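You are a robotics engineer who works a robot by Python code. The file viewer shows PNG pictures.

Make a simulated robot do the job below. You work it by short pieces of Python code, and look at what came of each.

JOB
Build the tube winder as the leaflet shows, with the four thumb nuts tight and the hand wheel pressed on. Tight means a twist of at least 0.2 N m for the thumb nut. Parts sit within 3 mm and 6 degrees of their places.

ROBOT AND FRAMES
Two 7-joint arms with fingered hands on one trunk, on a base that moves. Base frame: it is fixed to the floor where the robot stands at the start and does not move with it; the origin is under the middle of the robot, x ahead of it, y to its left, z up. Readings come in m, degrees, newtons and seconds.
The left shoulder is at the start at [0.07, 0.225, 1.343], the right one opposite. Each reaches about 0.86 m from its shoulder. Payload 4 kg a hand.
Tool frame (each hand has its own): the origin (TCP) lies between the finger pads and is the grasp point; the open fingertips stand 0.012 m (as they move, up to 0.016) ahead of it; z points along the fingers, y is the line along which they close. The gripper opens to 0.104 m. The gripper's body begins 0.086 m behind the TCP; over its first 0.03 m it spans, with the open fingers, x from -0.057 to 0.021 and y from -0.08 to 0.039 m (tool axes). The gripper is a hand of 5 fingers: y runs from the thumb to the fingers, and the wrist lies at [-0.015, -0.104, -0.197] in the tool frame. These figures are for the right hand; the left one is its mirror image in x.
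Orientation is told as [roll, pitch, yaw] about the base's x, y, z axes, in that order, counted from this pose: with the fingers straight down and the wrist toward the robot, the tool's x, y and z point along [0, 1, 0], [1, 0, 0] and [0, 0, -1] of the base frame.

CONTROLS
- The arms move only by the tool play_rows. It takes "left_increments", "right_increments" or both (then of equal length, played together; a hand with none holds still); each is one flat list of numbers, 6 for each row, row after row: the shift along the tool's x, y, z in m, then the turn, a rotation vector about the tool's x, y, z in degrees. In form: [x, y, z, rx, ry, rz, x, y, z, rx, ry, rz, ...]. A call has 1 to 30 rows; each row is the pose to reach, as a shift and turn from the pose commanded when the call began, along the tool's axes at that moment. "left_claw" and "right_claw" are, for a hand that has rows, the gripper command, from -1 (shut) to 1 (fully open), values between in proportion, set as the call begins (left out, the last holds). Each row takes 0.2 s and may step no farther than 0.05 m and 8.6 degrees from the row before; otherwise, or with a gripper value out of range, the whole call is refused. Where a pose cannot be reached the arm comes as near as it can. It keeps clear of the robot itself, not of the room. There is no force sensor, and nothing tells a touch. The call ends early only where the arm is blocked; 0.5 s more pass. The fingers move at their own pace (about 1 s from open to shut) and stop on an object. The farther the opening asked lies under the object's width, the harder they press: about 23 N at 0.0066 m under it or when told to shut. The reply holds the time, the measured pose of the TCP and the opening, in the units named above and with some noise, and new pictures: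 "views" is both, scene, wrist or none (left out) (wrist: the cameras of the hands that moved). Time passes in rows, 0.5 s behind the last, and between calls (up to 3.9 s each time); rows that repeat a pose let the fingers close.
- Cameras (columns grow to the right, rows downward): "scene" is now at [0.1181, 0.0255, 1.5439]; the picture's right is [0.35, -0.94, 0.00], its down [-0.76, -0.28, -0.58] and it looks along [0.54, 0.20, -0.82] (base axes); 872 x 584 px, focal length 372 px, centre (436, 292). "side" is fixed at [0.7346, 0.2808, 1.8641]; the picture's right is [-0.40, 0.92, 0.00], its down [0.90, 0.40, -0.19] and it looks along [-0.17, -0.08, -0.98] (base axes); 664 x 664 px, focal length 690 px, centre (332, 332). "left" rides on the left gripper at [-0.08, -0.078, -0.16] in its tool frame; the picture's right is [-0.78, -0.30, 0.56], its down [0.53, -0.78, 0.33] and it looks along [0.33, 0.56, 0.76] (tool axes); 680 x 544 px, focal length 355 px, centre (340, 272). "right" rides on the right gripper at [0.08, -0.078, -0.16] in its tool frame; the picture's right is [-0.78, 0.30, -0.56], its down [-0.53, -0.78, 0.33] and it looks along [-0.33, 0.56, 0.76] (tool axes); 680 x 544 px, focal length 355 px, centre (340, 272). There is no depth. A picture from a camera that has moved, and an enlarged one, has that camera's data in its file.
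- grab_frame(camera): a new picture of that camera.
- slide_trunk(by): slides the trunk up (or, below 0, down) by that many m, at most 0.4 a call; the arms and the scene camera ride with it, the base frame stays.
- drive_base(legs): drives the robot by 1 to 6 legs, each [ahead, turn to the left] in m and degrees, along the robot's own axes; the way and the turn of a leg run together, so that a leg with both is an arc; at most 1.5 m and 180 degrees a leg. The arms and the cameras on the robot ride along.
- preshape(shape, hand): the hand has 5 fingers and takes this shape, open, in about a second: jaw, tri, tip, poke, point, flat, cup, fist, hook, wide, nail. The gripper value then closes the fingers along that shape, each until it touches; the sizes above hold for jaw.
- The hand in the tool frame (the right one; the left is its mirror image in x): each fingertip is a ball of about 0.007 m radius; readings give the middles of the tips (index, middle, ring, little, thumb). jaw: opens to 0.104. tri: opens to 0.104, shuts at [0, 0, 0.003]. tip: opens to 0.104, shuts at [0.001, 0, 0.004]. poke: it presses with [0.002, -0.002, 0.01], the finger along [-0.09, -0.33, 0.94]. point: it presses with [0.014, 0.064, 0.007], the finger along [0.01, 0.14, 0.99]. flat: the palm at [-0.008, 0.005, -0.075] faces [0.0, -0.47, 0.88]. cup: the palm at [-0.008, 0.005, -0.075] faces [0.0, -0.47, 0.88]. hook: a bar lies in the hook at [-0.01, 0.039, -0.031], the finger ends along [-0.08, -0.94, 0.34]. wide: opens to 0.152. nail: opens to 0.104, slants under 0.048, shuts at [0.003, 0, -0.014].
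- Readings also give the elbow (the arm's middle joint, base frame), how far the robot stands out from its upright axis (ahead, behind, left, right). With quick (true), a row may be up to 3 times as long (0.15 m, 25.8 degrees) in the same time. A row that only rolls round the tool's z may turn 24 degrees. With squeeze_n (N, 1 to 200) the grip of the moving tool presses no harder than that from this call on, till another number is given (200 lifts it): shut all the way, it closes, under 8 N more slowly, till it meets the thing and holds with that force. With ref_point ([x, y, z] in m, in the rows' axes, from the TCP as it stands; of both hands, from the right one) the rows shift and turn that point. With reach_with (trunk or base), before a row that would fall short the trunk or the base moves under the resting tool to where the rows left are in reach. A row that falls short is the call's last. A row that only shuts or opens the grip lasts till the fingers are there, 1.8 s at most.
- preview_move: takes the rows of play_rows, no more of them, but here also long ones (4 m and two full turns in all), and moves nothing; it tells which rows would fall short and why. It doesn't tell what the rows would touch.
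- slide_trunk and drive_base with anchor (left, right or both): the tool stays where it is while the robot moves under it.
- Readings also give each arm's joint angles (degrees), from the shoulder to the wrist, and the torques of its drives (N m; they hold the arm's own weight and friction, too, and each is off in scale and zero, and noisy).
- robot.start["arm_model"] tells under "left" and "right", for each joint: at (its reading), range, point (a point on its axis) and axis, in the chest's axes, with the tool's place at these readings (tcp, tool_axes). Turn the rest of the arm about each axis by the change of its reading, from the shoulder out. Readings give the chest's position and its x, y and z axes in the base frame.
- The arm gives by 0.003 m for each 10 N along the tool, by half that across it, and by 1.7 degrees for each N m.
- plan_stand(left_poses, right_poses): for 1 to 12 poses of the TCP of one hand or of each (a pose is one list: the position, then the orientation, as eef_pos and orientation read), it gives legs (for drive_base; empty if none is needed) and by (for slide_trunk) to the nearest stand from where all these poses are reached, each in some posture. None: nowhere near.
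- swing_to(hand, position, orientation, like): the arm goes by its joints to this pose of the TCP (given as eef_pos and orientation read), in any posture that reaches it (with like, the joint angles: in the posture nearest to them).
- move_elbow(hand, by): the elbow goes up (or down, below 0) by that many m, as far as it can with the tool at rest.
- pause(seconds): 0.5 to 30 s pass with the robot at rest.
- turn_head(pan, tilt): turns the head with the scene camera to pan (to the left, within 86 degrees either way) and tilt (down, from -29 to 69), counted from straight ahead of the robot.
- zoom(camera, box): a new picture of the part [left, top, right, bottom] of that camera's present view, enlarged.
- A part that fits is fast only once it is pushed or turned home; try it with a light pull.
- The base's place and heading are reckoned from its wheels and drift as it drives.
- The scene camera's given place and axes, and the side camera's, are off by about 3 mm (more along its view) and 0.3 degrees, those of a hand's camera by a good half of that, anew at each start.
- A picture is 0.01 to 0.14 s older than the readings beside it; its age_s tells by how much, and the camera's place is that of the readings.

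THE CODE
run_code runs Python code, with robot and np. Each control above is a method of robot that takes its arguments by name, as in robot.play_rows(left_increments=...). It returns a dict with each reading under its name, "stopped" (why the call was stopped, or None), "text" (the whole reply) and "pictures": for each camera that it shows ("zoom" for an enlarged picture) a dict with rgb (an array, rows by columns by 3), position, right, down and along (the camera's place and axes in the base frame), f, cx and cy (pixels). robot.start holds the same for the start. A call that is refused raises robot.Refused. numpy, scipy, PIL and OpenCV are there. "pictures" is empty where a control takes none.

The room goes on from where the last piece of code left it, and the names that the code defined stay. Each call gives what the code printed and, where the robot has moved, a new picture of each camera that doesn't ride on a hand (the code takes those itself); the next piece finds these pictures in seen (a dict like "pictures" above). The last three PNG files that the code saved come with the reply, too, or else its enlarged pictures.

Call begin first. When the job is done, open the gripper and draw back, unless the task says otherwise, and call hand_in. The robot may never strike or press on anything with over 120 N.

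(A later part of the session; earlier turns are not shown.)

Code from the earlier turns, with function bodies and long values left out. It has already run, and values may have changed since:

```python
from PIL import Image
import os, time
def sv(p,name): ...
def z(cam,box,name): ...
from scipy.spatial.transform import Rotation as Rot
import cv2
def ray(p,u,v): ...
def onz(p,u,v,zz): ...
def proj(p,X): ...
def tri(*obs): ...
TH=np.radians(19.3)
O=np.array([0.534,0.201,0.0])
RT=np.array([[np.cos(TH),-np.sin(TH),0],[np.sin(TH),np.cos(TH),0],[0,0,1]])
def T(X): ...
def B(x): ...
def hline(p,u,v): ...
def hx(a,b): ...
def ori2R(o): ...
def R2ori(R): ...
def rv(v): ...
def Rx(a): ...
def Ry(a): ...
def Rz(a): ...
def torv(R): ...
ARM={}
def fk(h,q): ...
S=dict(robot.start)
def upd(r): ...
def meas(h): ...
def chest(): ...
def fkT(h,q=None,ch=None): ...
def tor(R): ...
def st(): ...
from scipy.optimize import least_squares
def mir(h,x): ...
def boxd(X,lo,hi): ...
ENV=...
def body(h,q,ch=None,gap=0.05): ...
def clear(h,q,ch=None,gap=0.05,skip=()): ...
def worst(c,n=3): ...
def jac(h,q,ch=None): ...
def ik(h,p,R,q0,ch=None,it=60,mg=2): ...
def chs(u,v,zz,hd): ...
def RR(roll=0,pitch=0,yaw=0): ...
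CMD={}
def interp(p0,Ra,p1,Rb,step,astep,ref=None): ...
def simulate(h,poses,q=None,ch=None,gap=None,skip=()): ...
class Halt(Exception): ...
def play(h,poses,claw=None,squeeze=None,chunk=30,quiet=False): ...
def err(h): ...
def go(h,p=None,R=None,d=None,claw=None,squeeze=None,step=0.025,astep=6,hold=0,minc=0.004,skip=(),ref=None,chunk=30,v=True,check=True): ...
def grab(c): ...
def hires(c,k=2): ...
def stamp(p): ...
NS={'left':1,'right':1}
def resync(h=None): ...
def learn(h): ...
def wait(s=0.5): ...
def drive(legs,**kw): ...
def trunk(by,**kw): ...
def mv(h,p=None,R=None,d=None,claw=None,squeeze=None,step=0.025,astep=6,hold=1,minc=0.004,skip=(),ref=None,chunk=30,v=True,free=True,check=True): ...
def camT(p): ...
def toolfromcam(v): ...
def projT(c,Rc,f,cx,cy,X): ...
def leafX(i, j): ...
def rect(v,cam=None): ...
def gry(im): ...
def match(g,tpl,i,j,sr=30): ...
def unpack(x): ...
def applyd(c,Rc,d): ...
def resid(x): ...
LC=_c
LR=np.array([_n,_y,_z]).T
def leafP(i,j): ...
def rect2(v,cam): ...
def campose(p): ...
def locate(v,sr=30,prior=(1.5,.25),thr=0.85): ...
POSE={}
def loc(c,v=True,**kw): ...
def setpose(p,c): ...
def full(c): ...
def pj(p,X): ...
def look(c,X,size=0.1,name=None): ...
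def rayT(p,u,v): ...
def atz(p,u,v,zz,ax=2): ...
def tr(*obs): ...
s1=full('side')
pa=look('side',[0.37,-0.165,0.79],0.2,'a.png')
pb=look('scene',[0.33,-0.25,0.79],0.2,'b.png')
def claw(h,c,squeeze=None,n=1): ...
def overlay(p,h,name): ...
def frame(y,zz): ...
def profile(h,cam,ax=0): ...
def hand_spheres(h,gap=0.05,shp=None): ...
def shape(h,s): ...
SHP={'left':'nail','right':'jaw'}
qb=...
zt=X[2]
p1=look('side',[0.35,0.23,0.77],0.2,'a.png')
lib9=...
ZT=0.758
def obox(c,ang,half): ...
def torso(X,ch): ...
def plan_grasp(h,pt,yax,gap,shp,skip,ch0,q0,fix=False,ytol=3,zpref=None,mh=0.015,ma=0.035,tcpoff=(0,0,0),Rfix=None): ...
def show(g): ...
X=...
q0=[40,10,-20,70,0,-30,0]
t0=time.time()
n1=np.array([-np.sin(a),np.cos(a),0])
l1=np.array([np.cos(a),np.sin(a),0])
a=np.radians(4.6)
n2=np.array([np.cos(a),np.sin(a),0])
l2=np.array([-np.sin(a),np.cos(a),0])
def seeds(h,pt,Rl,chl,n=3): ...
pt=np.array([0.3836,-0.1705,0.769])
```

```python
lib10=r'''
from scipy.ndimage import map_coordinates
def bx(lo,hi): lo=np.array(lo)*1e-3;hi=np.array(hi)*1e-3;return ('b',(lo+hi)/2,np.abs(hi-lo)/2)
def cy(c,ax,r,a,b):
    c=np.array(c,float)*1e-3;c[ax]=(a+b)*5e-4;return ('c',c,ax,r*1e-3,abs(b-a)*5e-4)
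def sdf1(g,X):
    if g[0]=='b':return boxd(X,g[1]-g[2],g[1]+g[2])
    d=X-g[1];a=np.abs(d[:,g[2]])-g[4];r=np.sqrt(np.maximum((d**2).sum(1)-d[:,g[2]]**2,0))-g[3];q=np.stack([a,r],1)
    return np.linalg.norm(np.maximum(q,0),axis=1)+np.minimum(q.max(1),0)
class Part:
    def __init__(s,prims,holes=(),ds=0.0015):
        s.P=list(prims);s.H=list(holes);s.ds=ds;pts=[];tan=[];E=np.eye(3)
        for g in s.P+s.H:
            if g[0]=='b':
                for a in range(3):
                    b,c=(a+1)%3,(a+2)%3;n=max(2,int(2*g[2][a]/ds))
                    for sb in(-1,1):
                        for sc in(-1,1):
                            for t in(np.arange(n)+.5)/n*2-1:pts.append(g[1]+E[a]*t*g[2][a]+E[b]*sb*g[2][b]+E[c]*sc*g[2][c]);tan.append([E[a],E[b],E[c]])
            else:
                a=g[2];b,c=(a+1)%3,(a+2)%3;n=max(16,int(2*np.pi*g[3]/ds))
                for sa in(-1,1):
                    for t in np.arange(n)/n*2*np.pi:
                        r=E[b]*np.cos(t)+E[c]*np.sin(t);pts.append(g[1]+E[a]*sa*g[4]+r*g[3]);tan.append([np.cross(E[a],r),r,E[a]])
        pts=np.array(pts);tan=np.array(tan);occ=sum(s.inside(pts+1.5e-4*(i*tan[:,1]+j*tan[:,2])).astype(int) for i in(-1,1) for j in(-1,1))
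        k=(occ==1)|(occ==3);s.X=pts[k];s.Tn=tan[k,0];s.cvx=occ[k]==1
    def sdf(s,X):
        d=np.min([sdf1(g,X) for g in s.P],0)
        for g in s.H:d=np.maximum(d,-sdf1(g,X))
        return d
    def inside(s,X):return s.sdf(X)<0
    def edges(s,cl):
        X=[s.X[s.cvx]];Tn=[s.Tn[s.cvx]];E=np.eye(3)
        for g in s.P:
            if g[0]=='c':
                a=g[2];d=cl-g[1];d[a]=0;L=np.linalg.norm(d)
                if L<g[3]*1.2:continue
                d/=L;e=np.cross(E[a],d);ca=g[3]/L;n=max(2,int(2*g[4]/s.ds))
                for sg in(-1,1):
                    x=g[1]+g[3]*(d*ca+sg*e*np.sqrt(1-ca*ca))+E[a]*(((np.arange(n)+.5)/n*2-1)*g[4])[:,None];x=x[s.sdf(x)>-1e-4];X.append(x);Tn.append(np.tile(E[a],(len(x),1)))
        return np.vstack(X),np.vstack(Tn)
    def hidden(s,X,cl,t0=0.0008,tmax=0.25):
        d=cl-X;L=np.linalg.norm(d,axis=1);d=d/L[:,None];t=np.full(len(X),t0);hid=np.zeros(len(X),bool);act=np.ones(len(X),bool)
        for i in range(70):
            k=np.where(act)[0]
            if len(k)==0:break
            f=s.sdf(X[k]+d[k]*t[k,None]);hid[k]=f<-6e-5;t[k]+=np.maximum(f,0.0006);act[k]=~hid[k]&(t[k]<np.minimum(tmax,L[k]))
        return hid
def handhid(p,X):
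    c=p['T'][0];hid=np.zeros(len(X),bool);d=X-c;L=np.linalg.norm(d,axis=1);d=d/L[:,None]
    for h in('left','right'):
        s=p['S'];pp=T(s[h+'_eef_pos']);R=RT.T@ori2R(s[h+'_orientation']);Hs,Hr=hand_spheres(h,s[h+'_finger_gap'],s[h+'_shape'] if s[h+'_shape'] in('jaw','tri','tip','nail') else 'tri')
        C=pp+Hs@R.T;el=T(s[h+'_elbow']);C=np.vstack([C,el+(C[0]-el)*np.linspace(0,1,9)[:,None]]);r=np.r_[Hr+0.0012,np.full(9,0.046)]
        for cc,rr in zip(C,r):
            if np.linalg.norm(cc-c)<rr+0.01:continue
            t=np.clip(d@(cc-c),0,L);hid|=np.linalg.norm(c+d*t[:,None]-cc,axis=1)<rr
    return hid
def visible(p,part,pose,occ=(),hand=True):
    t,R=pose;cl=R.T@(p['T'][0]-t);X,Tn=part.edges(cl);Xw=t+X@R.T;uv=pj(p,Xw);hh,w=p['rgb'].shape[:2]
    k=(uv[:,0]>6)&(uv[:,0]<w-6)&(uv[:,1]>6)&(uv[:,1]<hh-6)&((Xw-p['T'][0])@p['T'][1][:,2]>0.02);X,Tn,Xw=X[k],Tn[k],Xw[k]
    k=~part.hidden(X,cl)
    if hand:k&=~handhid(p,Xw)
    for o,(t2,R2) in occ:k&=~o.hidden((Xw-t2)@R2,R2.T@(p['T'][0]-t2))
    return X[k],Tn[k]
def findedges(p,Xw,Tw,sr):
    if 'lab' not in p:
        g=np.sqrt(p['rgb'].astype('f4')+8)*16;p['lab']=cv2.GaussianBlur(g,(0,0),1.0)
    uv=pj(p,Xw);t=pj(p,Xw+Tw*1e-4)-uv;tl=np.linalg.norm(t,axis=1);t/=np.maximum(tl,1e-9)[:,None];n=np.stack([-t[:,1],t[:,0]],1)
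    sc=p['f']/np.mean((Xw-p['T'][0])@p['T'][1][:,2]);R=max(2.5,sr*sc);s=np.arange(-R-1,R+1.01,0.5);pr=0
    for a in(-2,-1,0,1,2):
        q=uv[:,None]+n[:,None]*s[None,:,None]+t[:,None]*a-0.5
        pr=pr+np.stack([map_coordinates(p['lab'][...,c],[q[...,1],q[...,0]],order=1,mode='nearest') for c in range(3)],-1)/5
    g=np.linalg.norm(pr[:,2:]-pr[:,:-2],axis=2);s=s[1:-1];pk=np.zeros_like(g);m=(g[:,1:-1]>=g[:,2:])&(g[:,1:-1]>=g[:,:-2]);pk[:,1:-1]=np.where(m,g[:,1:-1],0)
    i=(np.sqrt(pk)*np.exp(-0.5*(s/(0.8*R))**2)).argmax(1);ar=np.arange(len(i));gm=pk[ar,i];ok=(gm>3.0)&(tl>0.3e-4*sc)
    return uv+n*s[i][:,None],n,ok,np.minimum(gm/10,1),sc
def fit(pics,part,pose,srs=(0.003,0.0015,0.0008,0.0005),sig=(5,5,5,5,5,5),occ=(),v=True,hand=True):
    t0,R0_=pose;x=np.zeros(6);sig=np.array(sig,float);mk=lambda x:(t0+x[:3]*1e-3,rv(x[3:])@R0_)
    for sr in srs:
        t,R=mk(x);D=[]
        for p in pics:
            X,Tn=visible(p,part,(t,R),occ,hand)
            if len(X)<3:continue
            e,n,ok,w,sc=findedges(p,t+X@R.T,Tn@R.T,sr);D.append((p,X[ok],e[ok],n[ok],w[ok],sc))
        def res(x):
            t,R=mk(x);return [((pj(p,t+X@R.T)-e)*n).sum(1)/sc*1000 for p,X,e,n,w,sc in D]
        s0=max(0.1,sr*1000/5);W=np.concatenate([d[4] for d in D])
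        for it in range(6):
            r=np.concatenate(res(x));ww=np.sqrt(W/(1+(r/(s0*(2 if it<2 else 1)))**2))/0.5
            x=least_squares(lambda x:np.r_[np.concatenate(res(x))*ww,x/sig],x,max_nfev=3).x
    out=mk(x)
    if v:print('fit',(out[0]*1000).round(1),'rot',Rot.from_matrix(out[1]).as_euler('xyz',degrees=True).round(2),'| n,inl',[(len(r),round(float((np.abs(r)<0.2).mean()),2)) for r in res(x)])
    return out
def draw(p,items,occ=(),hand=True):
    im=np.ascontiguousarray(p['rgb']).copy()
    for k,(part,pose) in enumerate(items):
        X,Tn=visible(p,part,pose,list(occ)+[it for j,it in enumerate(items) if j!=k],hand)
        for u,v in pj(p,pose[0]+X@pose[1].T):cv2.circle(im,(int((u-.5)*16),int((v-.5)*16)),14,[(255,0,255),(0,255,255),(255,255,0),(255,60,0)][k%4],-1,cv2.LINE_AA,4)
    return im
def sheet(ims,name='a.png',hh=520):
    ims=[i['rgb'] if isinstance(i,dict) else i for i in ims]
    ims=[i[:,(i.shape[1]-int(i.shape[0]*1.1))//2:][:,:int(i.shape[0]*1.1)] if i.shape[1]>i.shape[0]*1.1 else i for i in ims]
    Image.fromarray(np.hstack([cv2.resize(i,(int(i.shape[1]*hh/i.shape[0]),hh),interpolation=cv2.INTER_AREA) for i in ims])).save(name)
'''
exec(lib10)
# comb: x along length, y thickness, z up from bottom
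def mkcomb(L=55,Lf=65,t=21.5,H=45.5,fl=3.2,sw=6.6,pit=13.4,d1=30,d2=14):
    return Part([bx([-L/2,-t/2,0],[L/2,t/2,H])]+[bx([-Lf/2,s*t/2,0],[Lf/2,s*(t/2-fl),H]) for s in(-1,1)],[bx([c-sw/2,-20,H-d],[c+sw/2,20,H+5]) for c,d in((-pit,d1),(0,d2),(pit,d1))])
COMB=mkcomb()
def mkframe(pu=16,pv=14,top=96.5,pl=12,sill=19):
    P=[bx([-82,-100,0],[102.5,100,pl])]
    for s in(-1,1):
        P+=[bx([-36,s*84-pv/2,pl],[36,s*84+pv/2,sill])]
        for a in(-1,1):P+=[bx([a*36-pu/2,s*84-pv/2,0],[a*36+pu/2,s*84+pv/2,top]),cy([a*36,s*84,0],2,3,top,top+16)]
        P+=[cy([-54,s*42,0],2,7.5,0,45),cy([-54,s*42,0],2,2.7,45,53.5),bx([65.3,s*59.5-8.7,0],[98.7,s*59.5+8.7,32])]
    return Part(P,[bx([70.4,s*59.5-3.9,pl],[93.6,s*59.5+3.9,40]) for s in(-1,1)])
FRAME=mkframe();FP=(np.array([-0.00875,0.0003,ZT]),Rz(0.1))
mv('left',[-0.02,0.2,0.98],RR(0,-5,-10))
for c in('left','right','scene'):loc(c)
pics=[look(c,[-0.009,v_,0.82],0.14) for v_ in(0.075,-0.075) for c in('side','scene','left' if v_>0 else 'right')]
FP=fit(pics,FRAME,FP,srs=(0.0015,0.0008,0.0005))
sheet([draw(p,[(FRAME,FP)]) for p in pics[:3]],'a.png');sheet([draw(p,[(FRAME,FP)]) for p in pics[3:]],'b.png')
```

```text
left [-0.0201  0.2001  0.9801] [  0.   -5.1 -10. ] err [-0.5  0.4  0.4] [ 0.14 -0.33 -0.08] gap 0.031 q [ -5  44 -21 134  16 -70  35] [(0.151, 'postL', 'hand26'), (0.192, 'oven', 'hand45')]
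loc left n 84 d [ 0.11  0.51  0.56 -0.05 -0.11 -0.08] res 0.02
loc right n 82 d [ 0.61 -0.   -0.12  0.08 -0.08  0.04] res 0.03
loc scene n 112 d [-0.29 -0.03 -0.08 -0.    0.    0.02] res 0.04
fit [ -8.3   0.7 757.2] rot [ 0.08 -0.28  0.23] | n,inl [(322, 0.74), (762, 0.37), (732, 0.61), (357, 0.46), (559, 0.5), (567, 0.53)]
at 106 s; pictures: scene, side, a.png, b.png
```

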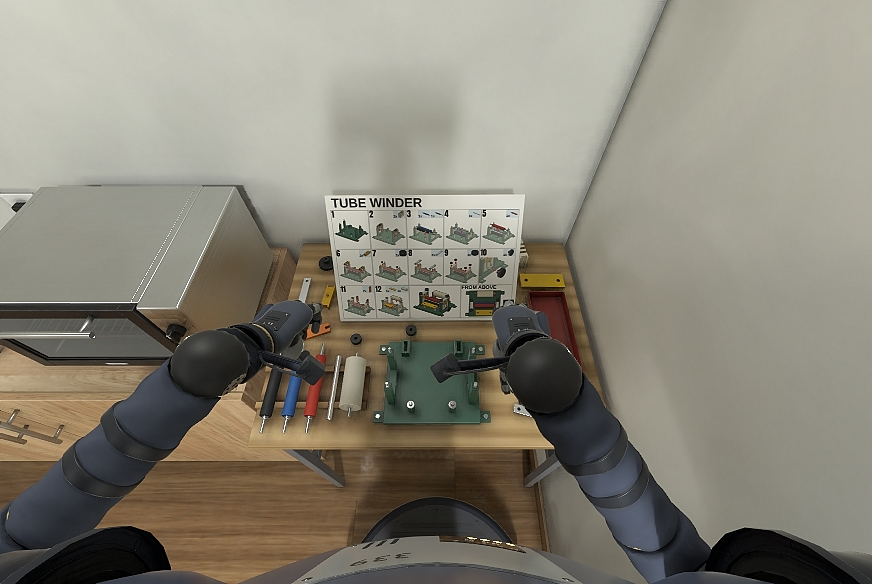

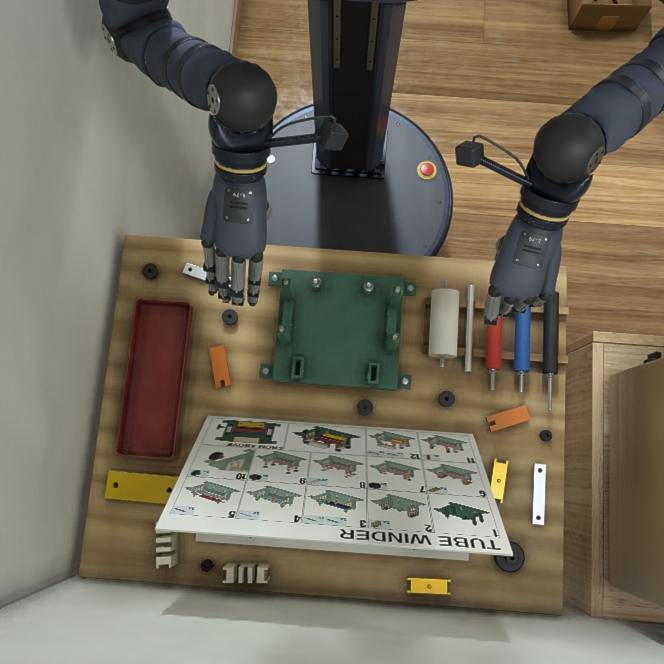

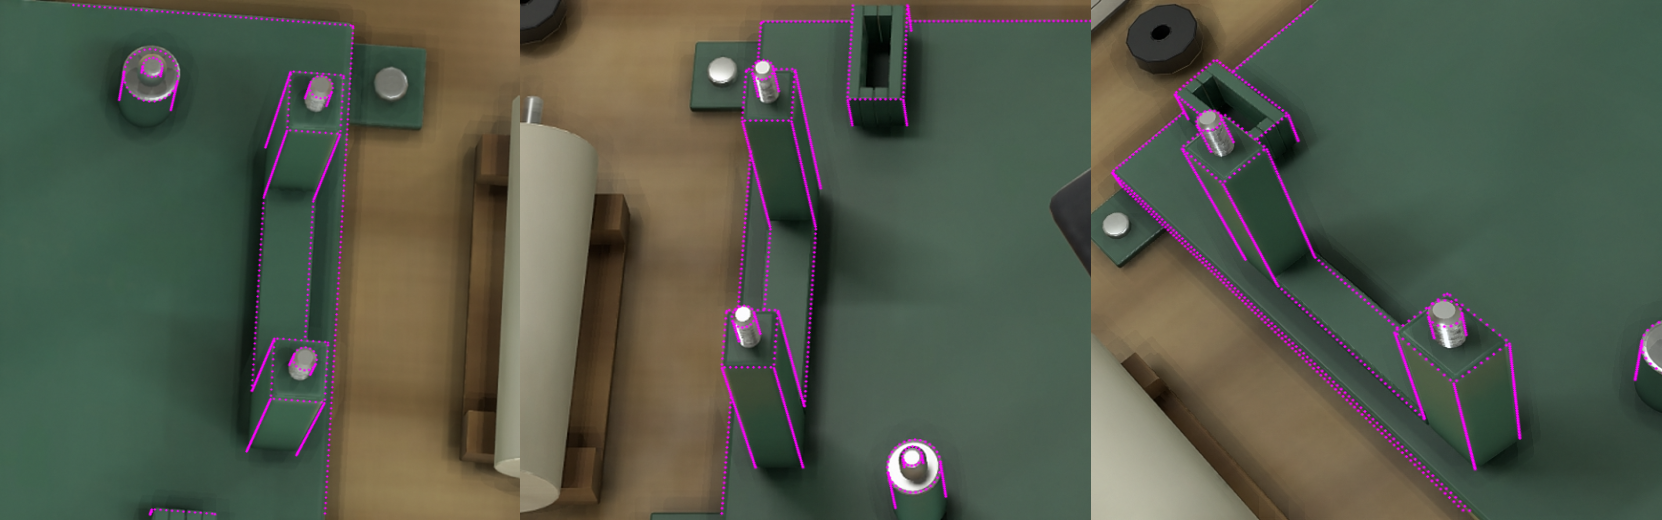

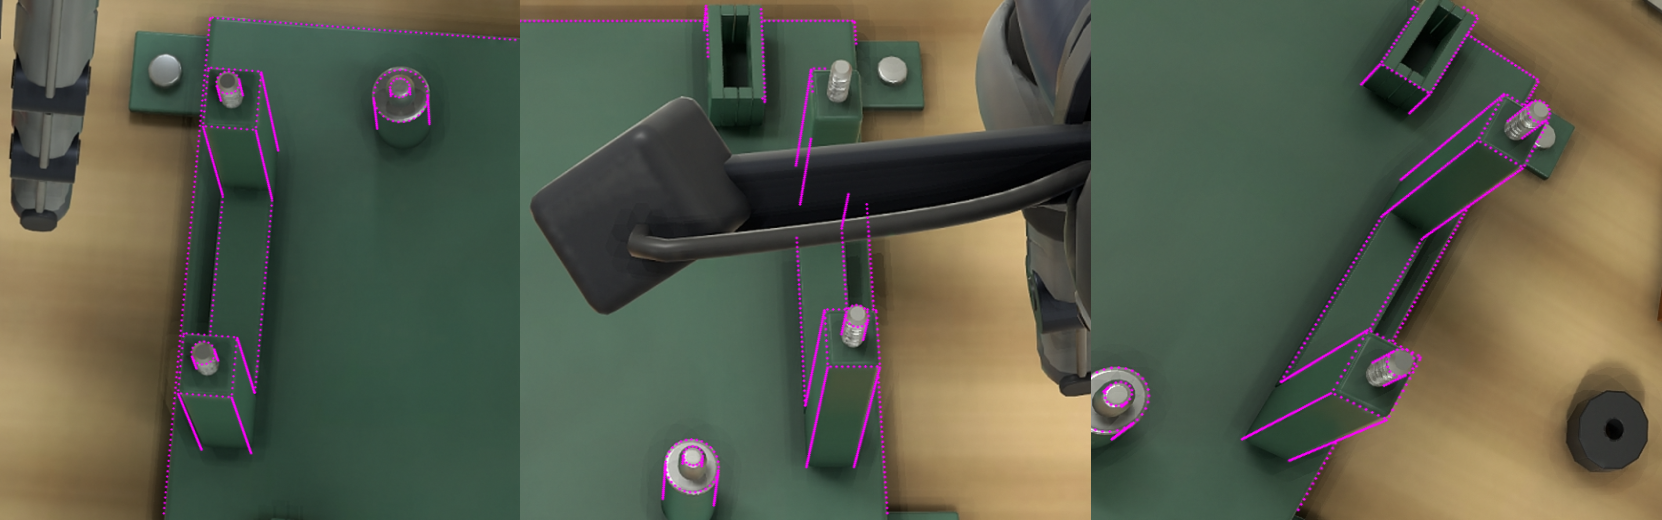

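```python
FRAME=mkframe(sill=24);FP=fit(pics,FRAME,(np.array([-0.00875,0.0004,ZT]),Rz(0.15)),srs=(0.001,0.0006),sig=(1,1,1,.01,.01,.3))
pr=look('side',[0.37,-0.165,0.79],0.2);
C1=fit([pa,pb],COMB,(np.array([0.354,-0.232,ZT]),Rz(8.1)),srs=(0.002,0.001,0.0005),sig=(3,3,.3,.01,.01,3),hand=False)
C2=fit([pr],COMB,(np.array([0.3865,-0.1075,ZT]),Rz(94.6)),srs=(0.002,0.001,0.0005),sig=(3,3,.01,.01,.01,3))
sheet([draw(pr,[(COMB,C1),(COMB,C2)]),draw(pb,[(COMB,C1)],hand=False)])
sc0=full('scene');pw=look('scene',[0.423,-0.386,1.0],0.5);pw2=look('side',[0.423,-0.386,0.85],0.25);sv(pw,'b.png');sv(pw2,'c.png')
for ch in([-0.2,0.03,1.3,0],[-0.17,0.03,1.3,0],[-0.2,0.03,1.3,15],[-0.2,0.03,1.36,15],[-0.2,0.03,1.3,30],[-0.24,0.03,1.3,15],[-0.17,0.03,1.38,0]):
    print(ch)
    show(plan_grasp('right',np.array([0.354,-0.232,0.792]),n1,0.04,'tri',('comb1',),ch,[28,14,-3,60,46,-88,-106],fix=True,ma=0.07))
    show(plan_grasp('right',np.array([0.3865,-0.1075,0.790]),l2,0.075,'tip',('comb1','comb2'),ch,[21,14,-21,57,92,-50,-147],fix=True,ma=0.07,ytol=4))
```

```text
fit [ -8.6   0.6 758.1] rot [ 0.   -0.    0.24] | n,inl [(368, 0.71), (738, 0.38), (742, 0.56), (342, 0.5), (548, 0.48), (562, 0.45)]
fit [ 354.4 -231.7  758.1] rot [0.   0.   8.15] | n,inl [(170, 0.64), (230, 0.72)]
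fit [ 386.9 -107.   758. ] rot [-0.   -0.   94.33] | n,inl [(232, 0.47)]
[-0.2, 0.03, 1.3, 0]
24.7 ch [-0.2   0.03  1.3   0.  ] q [   3.    2.   14.   86.   41.  -59. -133.] y [ 0.09  0.97 -0.24] z [ 0.74 -0.22 -0.64] elb [-0.091 -0.214  0.972] [(0.011, 'table', 'hand26'), (0.035, 'leaf', 'hand2'), (0.043, 'comb2', 'hand32'), (0.051, 'back', 'hand33')]
67.8 ch [-0.2   0.03  1.3   0.  ] q [  23.   13.   -7.   49.   91.  -67. -146.] y [-0.24  0.91  0.34] z [ 0.61  0.42 -0.68] elb [ 0.014 -0.265  1.011] [(0.008, 'table', 'hand19'), (0.012, 'tray', 'hand3'), (0.017, 'back', 'hand19'), (0.045, 'leaf', 'hand3')]
[-0.17, 0.03, 1.3, 0]
24.7 ch [-0.17  0.03  1.3   0.  ] q [  -2.    3.   13.   92.   43.  -58. -132.] y [ 0.09  0.97 -0.24] z [ 0.74 -0.22 -0.64] elb [-0.092 -0.217  0.97 ] [(0.011, 'table', 'hand26'), (0.035, 'leaf', 'hand2'), (0.043, 'comb2', 'hand32'), (0.051, 'back', 'hand33')]
68.7 ch [-0.17  0.03  1.3   0.  ] q [  16.   12.   -4.   59.   88.  -68. -143.] y [-0.24  0.91  0.34] z [ 0.61  0.42 -0.68] elb [ 0.009 -0.265  0.996] [(0.008, 'table', 'hand19'), (0.012, 'tray', 'hand3'), (0.017, 'back', 'hand19'), (0.044, 'leaf', 'hand3')]
[-0.2, 0.03, 1.3, 15]
24.7 ch [-0.2   0.03  1.3  15.  ] q [  -6.    2.   32.   95.   46.  -61. -135.] y [ 0.09  0.97 -0.24] z [ 0.74 -0.22 -0.64] elb [-0.086 -0.196  0.971] [(0.011, 'table', 'hand26'), (0.035, 'leaf', 'hand2'), (0.043, 'comb2', 'hand32'), (0.051, 'back', 'hand33')]
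68.7 ch [-0.2   0.03  1.3  15.  ] q [   7.   20.   10.   64.   93.  -68. -142.] y [-0.24  0.91  0.35] z [ 0.61  0.42 -0.68] elb [ 0.008 -0.265  0.994] [(0.008, 'table', 'hand19'), (0.012, 'tray', 'hand3'), (0.017, 'back', 'hand19'), (0.044, 'leaf', 'hand3')]
[-0.2, 0.03, 1.36, 15]
24.7 ch [-0.2   0.03  1.36 15.  ] q [  -6.    6.   27.   82.   53.  -50. -142.] y [ 0.09  0.97 -0.24] z [ 0.74 -0.22 -0.64] elb [-0.082 -0.215  1.033] [(0.011, 'table', 'hand26'), (0.035, 'leaf', 'hand2'), (0.043, 'comb2', 'hand32'), (0.051, 'back', 'hand33')]
68.7 ch [-0.2   0.03  1.36 15.  ] q [  13.   22.   -0.   44.  106.  -64. -156.] y [-0.2   0.91  0.37] z [ 0.6   0.41 -0.69] elb [ 0.041 -0.265  1.065] [(0.007, 'table', 'hand19'), (0.015, 'tray', 'hand3'), (0.019, 'back', 'hand19'), (0.04, 'leaf', 'hand3')]
[-0.2, 0.03, 1.3, 30]
24.7 ch [-0.2   0.03  1.3  30.  ] q [ -18.    3.   47.   99.   56.  -58. -136.] y [ 0.09  0.97 -0.24] z [ 0.74 -0.22 -0.64] elb [-0.087 -0.199  0.982] [(0.011, 'table', 'hand26'), (0.035, 'leaf', 'hand2'), (0.043, 'comb2', 'hand32'), (0.051, 'back', 'hand33')]
68.4 ch [-0.2   0.03  1.3  30.  ] q [ -10.   23.   26.   71.  101.  -67. -144.] y [-0.24  0.91  0.35] z [ 0.61  0.42 -0.68] elb [ 0.01  -0.265  1.   ] [(0.008, 'table', 'hand19'), (0.012, 'tray', 'hand3'), (0.017, 'back', 'hand19'), (0.044, 'leaf', 'hand3')]
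[-0.24, 0.03, 1.3, 15]
24.7 ch [-0.24  0.03  1.3  15.  ] q [  -1.    7.   29.   88.   46.  -58. -133.] y [ 0.09  0.97 -0.24] z [ 0.74 -0.22 -0.64] elb [-0.091 -0.212  0.973] [(0.011, 'table', 'hand26'), (0.035, 'leaf', 'hand2'), (0.043, 'comb2', 'hand32'), (0.051, 'back', 'hand33')]
67.9 ch [-0.24  0.03  1.3  15.  ] q [  15.   22.    5.   53.   97.  -67. -146.] y [-0.24  0.91  0.34] z [ 0.61  0.42 -0.68] elb [ 0.014 -0.265  1.011] [(0.008, 'table', 'hand19'), (0.012, 'tray', 'hand3'), (0.017, 'back', 'hand19'), (0.045, 'leaf', 'hand3')]
[-0.17, 0.03, 1.38, 0]
24.7 ch [-0.17  0.03  1.38  0.  ] q [   1.    3.   13.   74.   50.  -48. -145.] y [ 0.09  0.97 -0.24] z [ 0.74 -0.22 -0.64] elb [-0.077 -0.217  1.051] [(0.011, 'table', 'hand26'), (0.035, 'leaf', 'hand2'), (0.043, 'comb2', 'hand32'), (0.051, 'back', 'hand33')]
75.0 ch [-0.17  0.03  1.38  0.  ] q [  29.   14.  -27.   26.  116.  -62. -159.] y [-0.15  0.91  0.39] z [ 0.55  0.4  -0.74] elb [ 0.073 -0.265  1.107] [(0.006, 'table', 'hand19'), (0.015, 'back', 'hand45'), (0.027, 'tray', 'hand3'), (0.033, 'leaf', 'hand3')]
at 106 s; pictures: a.png, b.png, c.png
```

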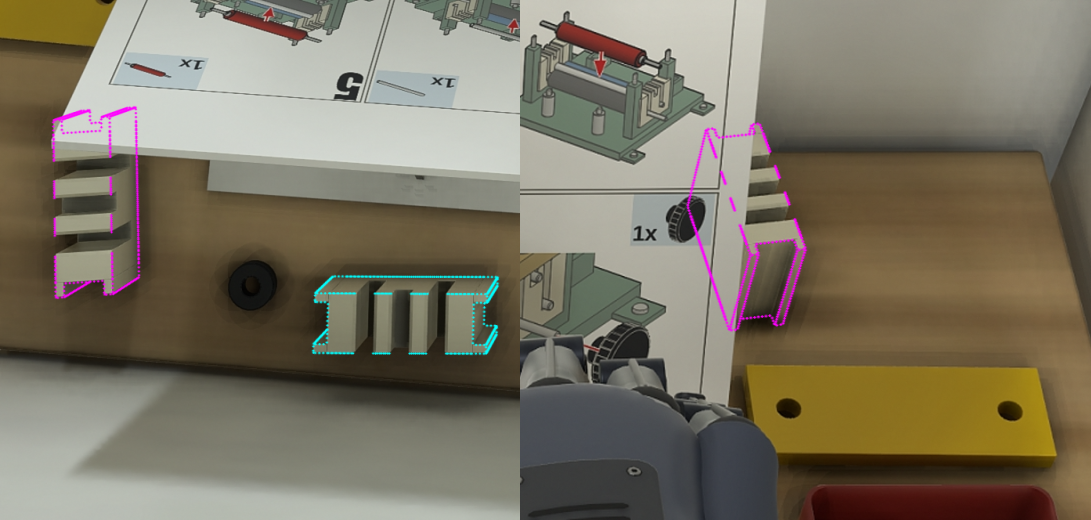

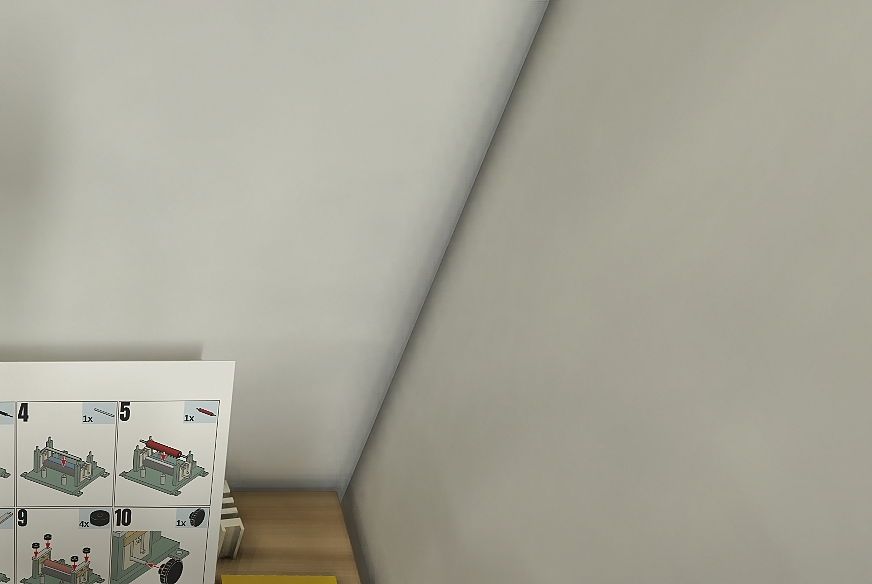

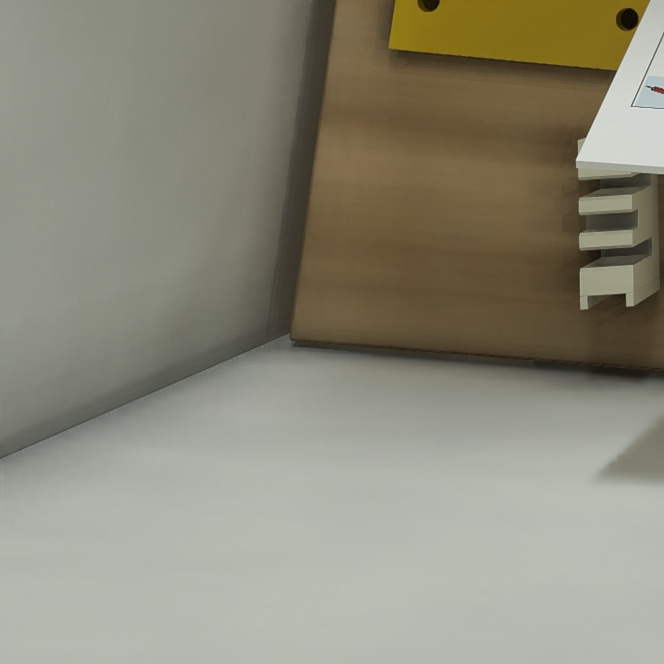

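```python
def hl_(p,u,v):
    o,d=rayT(p,u,v);return o[:2],d[:2]/np.linalg.norm(d[:2])
for a in[(549,0),(343,498)]:
    for b in[(0,459),(290,335)]:print(hx(hl_(pw,*a),hl_(pw2,*b)))
def mkcomb(L=55,Lf=65,t=21.5,H=45.5,fl=3.2,sw=6.6,pit=13.4,d1=30,d2=14):
    xs=[-L/2,-pit-sw/2,-pit+sw/2,-sw/2,sw/2,pit-sw/2,pit+sw/2,L/2];hs=[H,H-d1,H,H-d2,H,H-d1,H]
    return Part([bx([xs[i],-t/2,0],[xs[i+1],t/2,hs[i]]) for i in range(7)]+[bx([a*L/2,s*t/2,0],[a*Lf/2,s*(t/2-fl),H]) for s in(-1,1) for a in(-1,1)])
COMB=mkcomb()
lib11=r'''
from scipy.sparse import lil_matrix
HELD={'left':None,'right':None}
def body(h,q,ch=None,gap=0.05):
    p,R,P,A=fkT(h,q,ch);Hs,Hr=hand_spheres(h,gap)
    X=[p+Hs@R.T];r=[Hr];n=['hand%d'%i for i in range(len(Hr))]
    t=np.linspace(0,1,7)[:,None]
    X+=[P[1]+(P[3]-P[1])*t,P[3]+(P[5]-P[3])*t];r+=[np.linspace(0.07,0.052,7),np.linspace(0.052,0.038,7)];n+=['up%d'%i for i in range(7)]+['fore%d'%i for i in range(7)]
    if HELD[h] is not None:X.append(p+HELD[h][0]@R.T);r.append(HELD[h][1]);n+=['held']*len(HELD[h][1])
    return np.vstack(X),np.concatenate(r),n
def traj(h,qs,endpose=None,gap=None,skip=(),ch=None,mh=0.022,ma=0.035,me=0.055,nf=40,w=250):
    ch=ch or chest();gap=S[h+'_finger_gap'] if gap is None else gap;qs=np.array(qs,float);N=len(qs)-1;rg=ARM[h]['rg']
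    X,r,n=body(h,qs[0],ch,gap);nh=len(hand_spheres(h,gap)[1]);m=np.array([mh if(k[0]=='h') else (me if k in('up4','up5','up6','fore0','fore1') else ma) for k in n]);env=[g for k,g in ENV.items() if k not in skip]
    M=N if endpose is not None else N-1
    def f(x):
        Q=qs.copy();Q[1:M+1]=x.reshape(M,7);Xs=np.array([body(h,q,ch,gap)[0] for q in Q[1:M+1]]);Xf=Xs.reshape(-1,3)
        d=np.min([g(Xf) for g in env],0).reshape(M,-1)-r;c=np.maximum(0,m-d)*w
        tt=np.maximum(0,0.03-(torso(Xf,ch).reshape(M,-1)-r))*w;tt[:,nh:nh+4]=0
        per=np.hstack([c,tt,np.maximum(0,rg[:,0]+22-Q[1:M+1])/4,np.maximum(0,Q[1:M+1]-rg[:,1]+15)/4])
        o=[per.ravel(),(np.diff(Q,axis=0)/6).ravel(),(np.diff(Q,2,axis=0)/4).ravel()]
        if endpose is not None:
            p,R,_,_=fkT(h,Q[-1],ch);o.append(np.r_[(p-endpose[0])*5000,torv(R@endpose[1].T)*20])
        f.k=per.shape[1];return np.concatenate(o)
    x0=qs[1:M+1].ravel();r0=f(x0);sp=lil_matrix((len(r0),len(x0)),dtype=int);k=f.k
    for i in range(M):
        sp[i*k:(i+1)*k,7*i:7*i+7]=1
        for j in range(7):
            for a in(i,i+1):
                if a<N:sp[M*k+7*a+j,7*i+j]=1
            for a in(i-1,i,i+1):
                if 0<=a<N-1:sp[M*k+7*N+7*a+j,7*i+j]=1
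    if endpose is not None:sp[-6:,-7:]=1
    from scipy.optimize._numdiff import approx_derivative,group_columns
    sp=sp.tocsr();gr=group_columns(sp);x=x0;lam=1e-3;c=(r0**2).sum()
    for it in range(nf):
        r0=f(x);J=approx_derivative(f,x,method='2-point',abs_step=1e-4,f0=r0,sparsity=(sp,gr));H=(J.T@J).toarray();g=J.T@r0
        for t in range(8):
            dx=-np.linalg.solve(H+lam*np.eye(len(x)),g);c2=(f(x+dx)**2).sum()
            if c2<c:break
            lam*=5
        else:break
        x=x+dx;lam/=4;dc=c-c2;c=c2
        if dc<1e-3*c and it>5:break
    Q=qs.copy();Q[1:M+1]=x.reshape(M,7);return Q
def lin(qs,n):
    qs=np.array(qs,float);s=np.r_[0,np.cumsum(np.linalg.norm(np.diff(qs,axis=0),axis=1)+1e-9)];t=np.linspace(0,s[-1],n+1);return np.stack([np.interp(t,s,qs[:,j]) for j in range(7)],1)
def report(h,Q,gap=None,skip=(),ch=None,ev=2):
    gap=S[h+'_finger_gap'] if gap is None else gap;q=Q[0]
    for i,qq in enumerate(Q):
        p,R,P,A=fkT(h,qq,ch)
        if i:
            for a,b in interp(*pv,p,R,0.01,3):q,e=ik(h,a,b,q,ch)
        pv=(p,R)
        if i%ev==0 or i==len(Q)-1:print(i,p.round(3),tor(R).round(),qq.round().astype(int),'elb',P[3].round(2),worst(clear(h,qq,ch,gap,skip),2),'minnorm elb',fkT(h,q,ch)[2][3].round(2))
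'''
exec(lib11)
```

```text
[ 0.4197 -0.3777]
[ 0.421  -0.3784]
[ 0.4195 -0.3773]
[ 0.4208 -0.3779]
at 106 s; pictures: none, as the robot has not moved
```

```python
ENV['back']=lambda X:0.4195-0.007*(X[:,1]+0.378)-X[:,0];ENV['rwall']=lambda X:X[:,1]+0.378
def drivecheck(legs):
    c,C=chest();hd=np.degrees(np.arctan2(C[1,0],C[0,0]));c=c.copy();best={}
    for a,t in legs:
        for i in range(12):
            hd+=t/24;c+=Rz(hd)@[a/12,0,0];hd+=t/24
            for h in('left','right'):
                w=worst(clear(h,S[h+'_joint angles'],(c,Rz(hd)),S[h+'_finger_gap']),1)[0]
                if h not in best or w<best[h]:best[h]=w
    print('ends',c,round(hd,1),best);return min(b[0] for b in best.values())
shape('left','tri');claw('left',-0.3)
mv('left',[-0.03,0.25,1.06],RR(0,-25,-10))
shape('right','tri');claw('right',-0.3)
r=upd(robot.move_elbow(hand='right',by=-0.02));wait();resync('right')
mv('right',[0.02,-0.1,1.08],RR(0,-35,0),chunk=3,minc=0.02)
legs=[[0,10.3],[0.235,0]]
if drivecheck(legs)>0.025: drive(legs)
```

```text
NOT MOVED from row 0 ik 0.0119 [(0.16, 'postL', 'hand26'), (0.168, 'oven', 'hand45')] [-33.  50.   7. 142.  15. -41.  36.]
Traceback (most recent call last):
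  File "code32", line 13, in <module>
    mv('left',[-0.03,0.25,1.06],RR(0,-25,-10))
    ~~^^^^^^^^^^^^^^^^^^^^^^^^^^^^^^^^^^^^^^^^
Halt: check
at 108 s; pictures: scene, side
```

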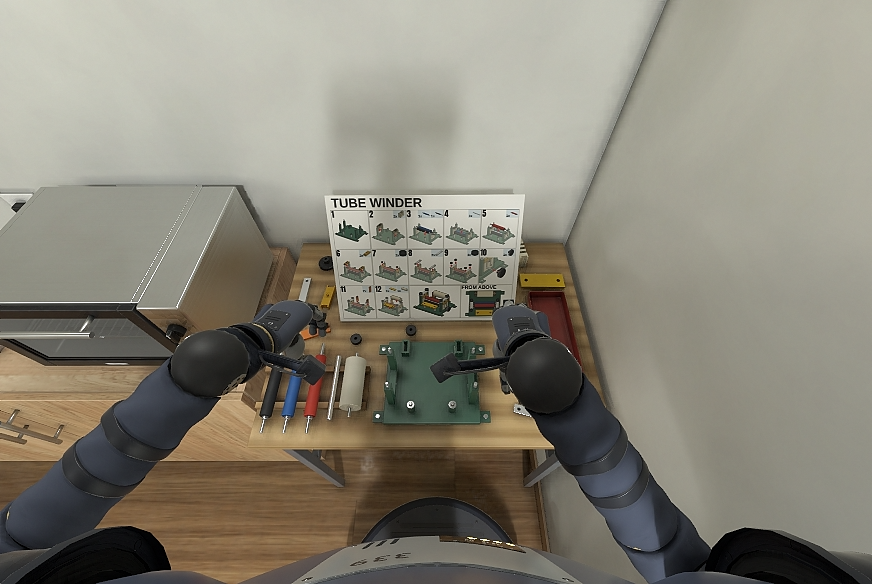

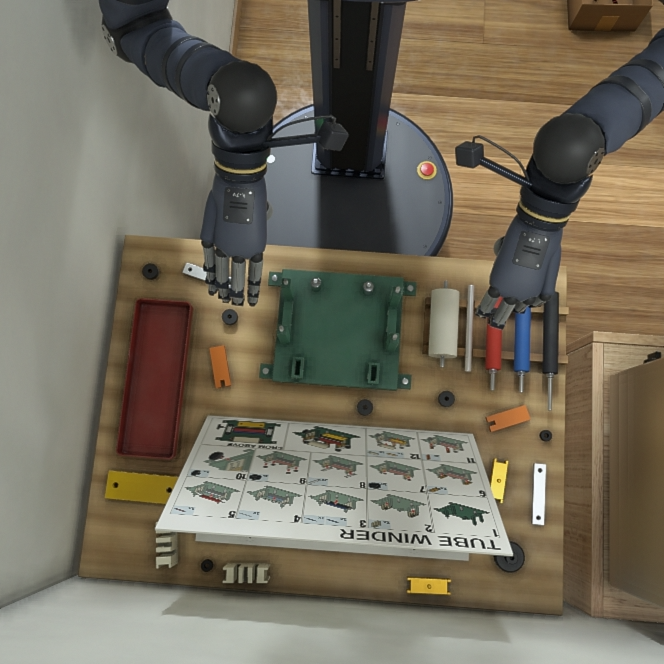

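```python
mv('left',[0.0,0.3,1.07],RR(0,-15,-10))
shape('right','tri');claw('right',-0.3)
r=upd(robot.move_elbow(hand='right',by=-0.02));wait();resync('right')
mv('right',[0.03,-0.11,1.07],RR(0,-25,0),chunk=3,minc=0.02)
legs=[[0,10.3],[0.235,0]]
if drivecheck(legs)>0.025: drive(legs)
```

```text
left [0.0002 0.2996 1.0702] [  0.  -15.1 -10. ] err [ 1.1 -1.8  0.8] [ 0.04 -0.31 -0.07] gap 0.0379 q [-25  63  12 137  36 -51  34] [(0.146, 'oven', 'hand45'), (0.263, 'leaf', 'hand31')]
right [ 0.0307 -0.1098  1.0696] [ -0.1 -24.9   0. ] err [ 1.5  0.4 -0.9] [-0.09  0.1  -0.04] gap 0.0369 q [  3  13 -35 136 -24 -80  34] [(0.024, 'rwall', 'up6'), (0.177, 'postR', 'hand19')]
ends [-0.1988  0.0302  1.3422] 10.5 {'left': (0.068, 'oven', 'hand19'), 'right': (0.026, 'rwall', 'up6')}
t 120.6 chest [-0.198   0.0293  1.3417] head 10.59 stopped None
left [0.1681 0.4132 1.0709] [ -0.  -15.2   0.2] gap 0.0379 tri q [-25.3, 62.8, 11.9, 137.1, 35.7, -51.4, 33.7] elb [-0.267  0.544  1.199]
right [0.2725 0.0168 1.0681] [ -0.1 -25.   10.5] gap 0.0369 tri q [3.3, 13.3, -35.3, 135.9, -23.8, -80.5, 34.5] elb [-0.041 -0.235  1.022]
drive stopped: None
at 121 s; pictures: scene, side
```

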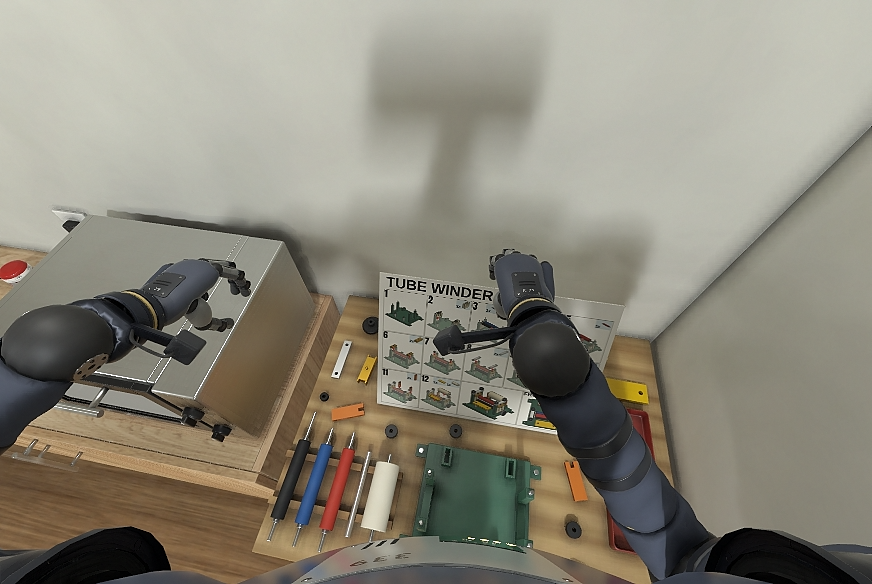

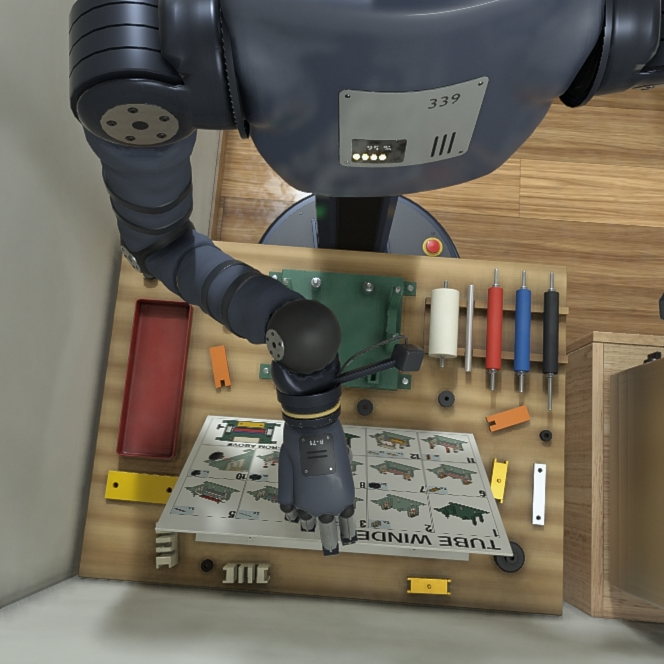

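```python
lib12=r'''
def reloc(cams=('scene','left','right')):
    global O,RT,TH
    A=[];Bv=[];Ws=[];ya=[]
    for c in cams:
        p=hires(c,2) if c=='scene' else stamp(dict(grab(c),cam=c))
        cam,n,d,e=locate(p,sr=45,prior=(8,1));c0=campose(p)
        print(c,n,'dp',((cam[0]-c0[0])*1000).round(1),'dr',torv(cam[1]@c0[1].T).round(2),round(e,2))
        if n>=20:
            w=4 if c=='scene' else 1;A.append(c0[0]);Bv.append(cam[0]);Ws.append(w);ya.append(torv(cam[1]@c0[1].T)[2])
    if not A:print('no reloc');return
    Ws=np.array(Ws)/np.sum(Ws);dy=float(Ws@np.array(ya));Rd=Rz(dy);t=Ws@(np.array(Bv)-np.array(A)@Rd.T);t[2]=0
    # new T(X)=Rd@T_old(X)+t
    RT=RT@Rd.T;O=O-RT@t;POSE.clear()
    for h in CMD:CMD[h]=(Rd@CMD[h][0]+t,Rd@CMD[h][1])
    print('reloc yaw',round(dy,3),'t',(t*1000).round(1))
def blank():Image.new('RGB',(8,8)).save('a.png')
'''
exec(lib12)
reloc();blank();c,C=chest();CH=[*c,np.degrees(np.arctan2(C[1,0],C[0,0]))];print(CH)
a=np.radians(8.15);n1=np.array([-np.sin(a),np.cos(a),0]);l1=np.array([np.cos(a),np.sin(a),0])
G1=plan_grasp('right',np.array([0.3544,-0.2317,0.791]),n1,0.04,'tri',('comb1',),CH,[28,14,-3,60,46,-88,-106],fix=True,ma=0.035,ytol=2,zpref=np.array([0.3,0,-0.95]));show(G1)
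pre=(G1['p']+[0,0,0.045],G1['R']);qpre,e=ik('right',*pre,G1['q']);print(e,worst(clear('right',qpre,gap=0.04),4))
qn=np.array(S['right_joint angles'])
qm,e=ik('right',np.array([0.33,-0.2,1.08]),G1['R'],qpre);print(e,qm)
t0=time.time();Q=traj('right',lin([qn,qm,qpre],20),endpose=pre);print(time.time()-t0);report('right',Q,ev=1)
```

```text
scene 72 dp [-2.3 -0.3  0.1] dr [ 0.02 -0.02 -0.19] 0.03
left 2 dp [0. 0. 0.] dr [0. 0. 0.] 0
right 39 dp [-3.1 -2.3 -0.4] dr [ 0.07  0.01 -0.22] 0.04
reloc yaw -0.198 t [-2.6 -0.8  0. ]
[np.float64(-0.20048682017087735), np.float64(0.02910568188910206), np.float64(1.3417), np.float64(10.390204796901248)]
8.9 ch [-0.2    0.029  1.342 10.39 ] q [  19.   17.   13.   61.   42.  -86. -113.] y [-0.13  0.98 -0.13] z [ 0.18 -0.11 -0.98] elb [ 0.045 -0.259  1.051] [(0.017, 'table', 'hand26'), (0.02, 'back', 'hand45'), (0.028, 'rwall', 'hand0'), (0.04, 'comb2', 'hand29')]
4.663988945917857e-07 [(0.02, 'back', 'hand45'), (0.021, 'comb1', 'hand26'), (0.028, 'rwall', 'hand0'), (0.051, 'leaf', 'hand11')]
2.5575462358824895e-06 [  26.1791   34.9131    2.8081  103.3323   68.7759 -111.6756  -68.6132]
0.9362633228302002
0 [0.27  0.015 1.067] [ -0. -25.  10.] [  3  13 -35 136 -24 -80  34] elb [-0.05 -0.24  1.02] [(0.041, 'leaf', 'hand33'), (0.089, 'rwall', 'up6')] minnorm elb [-0.05 -0.24  1.02]
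1 [ 0.293 -0.048  1.05 ] [-13. -22.   9.] [  3  14 -30 133 -28 -85  27] elb [-0.04 -0.24  1.02] [(0.022, 'leaf', 'hand26'), (0.083, 'back', 'hand31')] minnorm elb [-0.03 -0.26  1.03]
2 [ 0.303 -0.108  1.047] [-24. -18.   7.] [  3  15 -25 132 -31 -88  19] elb [-0.04 -0.25  1.02] [(0.021, 'leaf', 'hand19'), (0.072, 'back', 'hand29')] minnorm elb [-0.02 -0.28  1.03]
3 [ 0.305 -0.162  1.047] [-33. -14.   6.] [  2  15 -20 131 -34 -91  11] elb [-0.05 -0.25  1.02] [(0.021, 'leaf', 'hand26'), (0.067, 'back', 'hand29')] minnorm elb [-0.01 -0.3   1.04]
4 [ 0.308 -0.208  1.046] [-40. -10.   4.] [  2  16 -16 129 -34 -92   3] elb [-0.04 -0.26  1.02] [(0.021, 'leaf', 'hand26'), (0.061, 'back', 'hand29')] minnorm elb [-0.01 -0.32  1.05]
5 [ 0.31  -0.245  1.043] [-45.  -4.   4.] [  2  17 -11 127 -34 -93  -4] elb [-0.04 -0.26  1.03] [(0.041, 'leaf', 'hand24'), (0.056, 'back', 'hand29')] minnorm elb [-0.01 -0.34  1.07]
6 [ 0.309 -0.274  1.034] [-49.   2.   5.] [  2  17  -7 124 -32 -93 -11] elb [-0.04 -0.27  1.03] [(0.043, 'leaf', 'hand11'), (0.053, 'back', 'hand29')] minnorm elb [-0.   -0.35  1.07]
7 [ 0.309 -0.295  1.019] [-51.   9.   6.] [  2  17  -4 121 -28 -93 -19] elb [-0.04 -0.27  1.03] [(0.032, 'leaf', 'hand11'), (0.052, 'back', 'hand29')] minnorm elb [-0.   -0.37  1.08]
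8 [ 0.308 -0.309  1.001] [-51.  16.   9.] [  2  17  -2 118 -25 -93 -26] elb [-0.04 -0.27  1.03] [(0.027, 'leaf', 'hand11'), (0.052, 'back', 'hand29')] minnorm elb [-0.   -0.37  1.09]
9 [ 0.307 -0.318  0.98 ] [-50.  24.  13.] [  3  17   1 115 -20 -93 -33] elb [-0.04 -0.27  1.03] [(0.024, 'leaf', 'hand8'), (0.045, 'rwall', 'hand19')] minnorm elb [-0.   -0.38  1.09]
10 [ 0.308 -0.323  0.959] [-46.  30.  19.] [  3  17   2 111 -15 -93 -40] elb [-0.03 -0.27  1.03] [(0.027, 'leaf', 'hand8'), (0.038, 'rwall', 'hand19')] minnorm elb [-0.   -0.38  1.1 ]
11 [ 0.309 -0.325  0.938] [-41.  35.  27.] [  4  18   4 107 -10 -93 -47] elb [-0.03 -0.27  1.03] [(0.031, 'leaf', 'hand8'), (0.034, 'rwall', 'hand19')] minnorm elb [ 0.   -0.39  1.1 ]
12 [ 0.312 -0.324  0.92 ] [-35.  38.  37.] [  6  18   5 103  -4 -93 -53] elb [-0.02 -0.27  1.03] [(0.033, 'rwall', 'hand19'), (0.035, 'leaf', 'hand8')] minnorm elb [ 0.01 -0.39  1.1 ]
13 [ 0.315 -0.32   0.903] [-27.  40.  47.] [  7  18   7  99   2 -93 -60] elb [-0.02 -0.27  1.03] [(0.033, 'leaf', 'hand2'), (0.035, 'rwall', 'hand19')] minnorm elb [ 0.01 -0.39  1.11]
14 [ 0.32  -0.314  0.888] [-20.  39.  57.] [  8  18   8  96   7 -93 -67] elb [-0.01 -0.27  1.03] [(0.035, 'back', 'hand13'), (0.035, 'leaf', 'hand2')] minnorm elb [ 0.01 -0.39  1.11]
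15 [ 0.326 -0.305  0.876] [-15.  36.  67.] [ 10  18   9  92  13 -93 -74] elb [ 0.   -0.27  1.04] [(0.032, 'back', 'hand13'), (0.039, 'leaf', 'hand2')] minnorm elb [ 0.02 -0.39  1.11]
16 [ 0.332 -0.295  0.865] [-10.  32.  75.] [ 12  18  10  88  19 -93 -81] elb [ 0.01 -0.27  1.04] [(0.029, 'back', 'hand13'), (0.044, 'comb1', 'hand31')] minnorm elb [ 0.02 -0.38  1.11]
17 [ 0.339 -0.282  0.857] [-8. 26. 82.] [ 13  18  12  84  25 -93 -88] elb [ 0.02 -0.27  1.04] [(0.027, 'back', 'hand13'), (0.033, 'comb1', 'hand26')] minnorm elb [ 0.03 -0.38  1.11]
18 [ 0.346 -0.267  0.85 ] [-7. 20. 88.] [ 15  18  13  80  30 -93 -95] elb [ 0.03 -0.26  1.04] [(0.024, 'back', 'hand13'), (0.026, 'comb1', 'hand26')] minnorm elb [ 0.03 -0.37  1.11]
19 [ 0.351 -0.251  0.844] [-8. 14. 93.] [  17   17   14   76   36  -93 -102] elb [ 0.03 -0.26  1.05] [(0.022, 'back', 'hand45'), (0.022, 'comb1', 'hand26')] minnorm elb [ 0.04 -0.37  1.1 ]
20 [ 0.354 -0.232  0.836] [-10.   8.  97.] [  18   17   15   71   42  -93 -108] elb [ 0.04 -0.26  1.05] [(0.02, 'back', 'hand45'), (0.02, 'comb1', 'hand26')] minnorm elb [ 0.04 -0.36  1.1 ]
at 121 s; pictures: a.png
```

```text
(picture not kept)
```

```python
lib13=r'''
def swing(h,q,pose=None,v=True):
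    p,R=pose if pose is not None else fkT(h,q)[:2]
    t0=S['time'];r=upd(robot.swing_to(hand=h,position=[float(x) for x in B(p)],orientation=[float(x) for x in R2ori(RT@R)],like=[float(x) for x in q]))
    CMD[h]=(np.array(p,float).copy(),R.copy());NS[h]=6;dq=np.array(S[h+'_joint angles'])-q
    if v or np.abs(dq).max()>3:print('swing',h,p.round(3),'dt',round(S['time']-t0,1),'err',*err(h),'dq',np.abs(dq).max().round(1),worst(clear(h,S[h+'_joint angles'],gap=S[h+'_finger_gap']),2),r['stopped'] or '')
    if r['stopped']:resync(h);raise Halt(r['stopped'])
    return np.abs(dq).max()
def follow(h,Q,ev=1,v=False):
    idx=list(range(ev,len(Q)-1,ev))+[len(Q)-1]
    for i in idx:
        if swing(h,Q[i],v=v or i==idx[-1])>6:raise Halt('posture differs at %d'%i)
'''
exec(lib13)
qa,e=ik('right',np.array([0.28,-0.06,1.10]),RR(-12,-22,8),Q[1]);print(qa,e,worst(clear('right',qa,gap=0.04)))
swing('right',qa)
qb,e=ik('right',np.array([0.29,-0.16,1.09]),RR(-33,-14,6),Q[3]);print(qb,e,worst(clear('right',qb,gap=0.04)))
swing('right',qb);st()
```

```text
[  6.8481  12.673  -28.2196 140.691  -25.2602 -94.0031  21.2193] 2.1229166713994672e-07 [(0.07, 'leaf', 'hand26'), (0.094, 'rwall', 'up6'), (0.095, 'back', 'hand31')]
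swing right [ 0.28 -0.06  1.1 ] dt 1.5 err [-5.4 37.4 -6.2] [ 4.6  -0.04  4.77] dq 31.3 [(0.008, 'rwall', 'up6'), (0.064, 'leaf', 'hand26')] stopped (right hand): the arm was blocked; the commanded pose is now the measured one
Traceback (most recent call last):
  File "code35", line 17, in <module>
    swing('right',qa)
    ~~~~~^^^^^^^^^^^^
Halt: stopped (right hand): the arm was blocked; the commanded pose is now the measured one
at 122 s; pictures: scene, side
```

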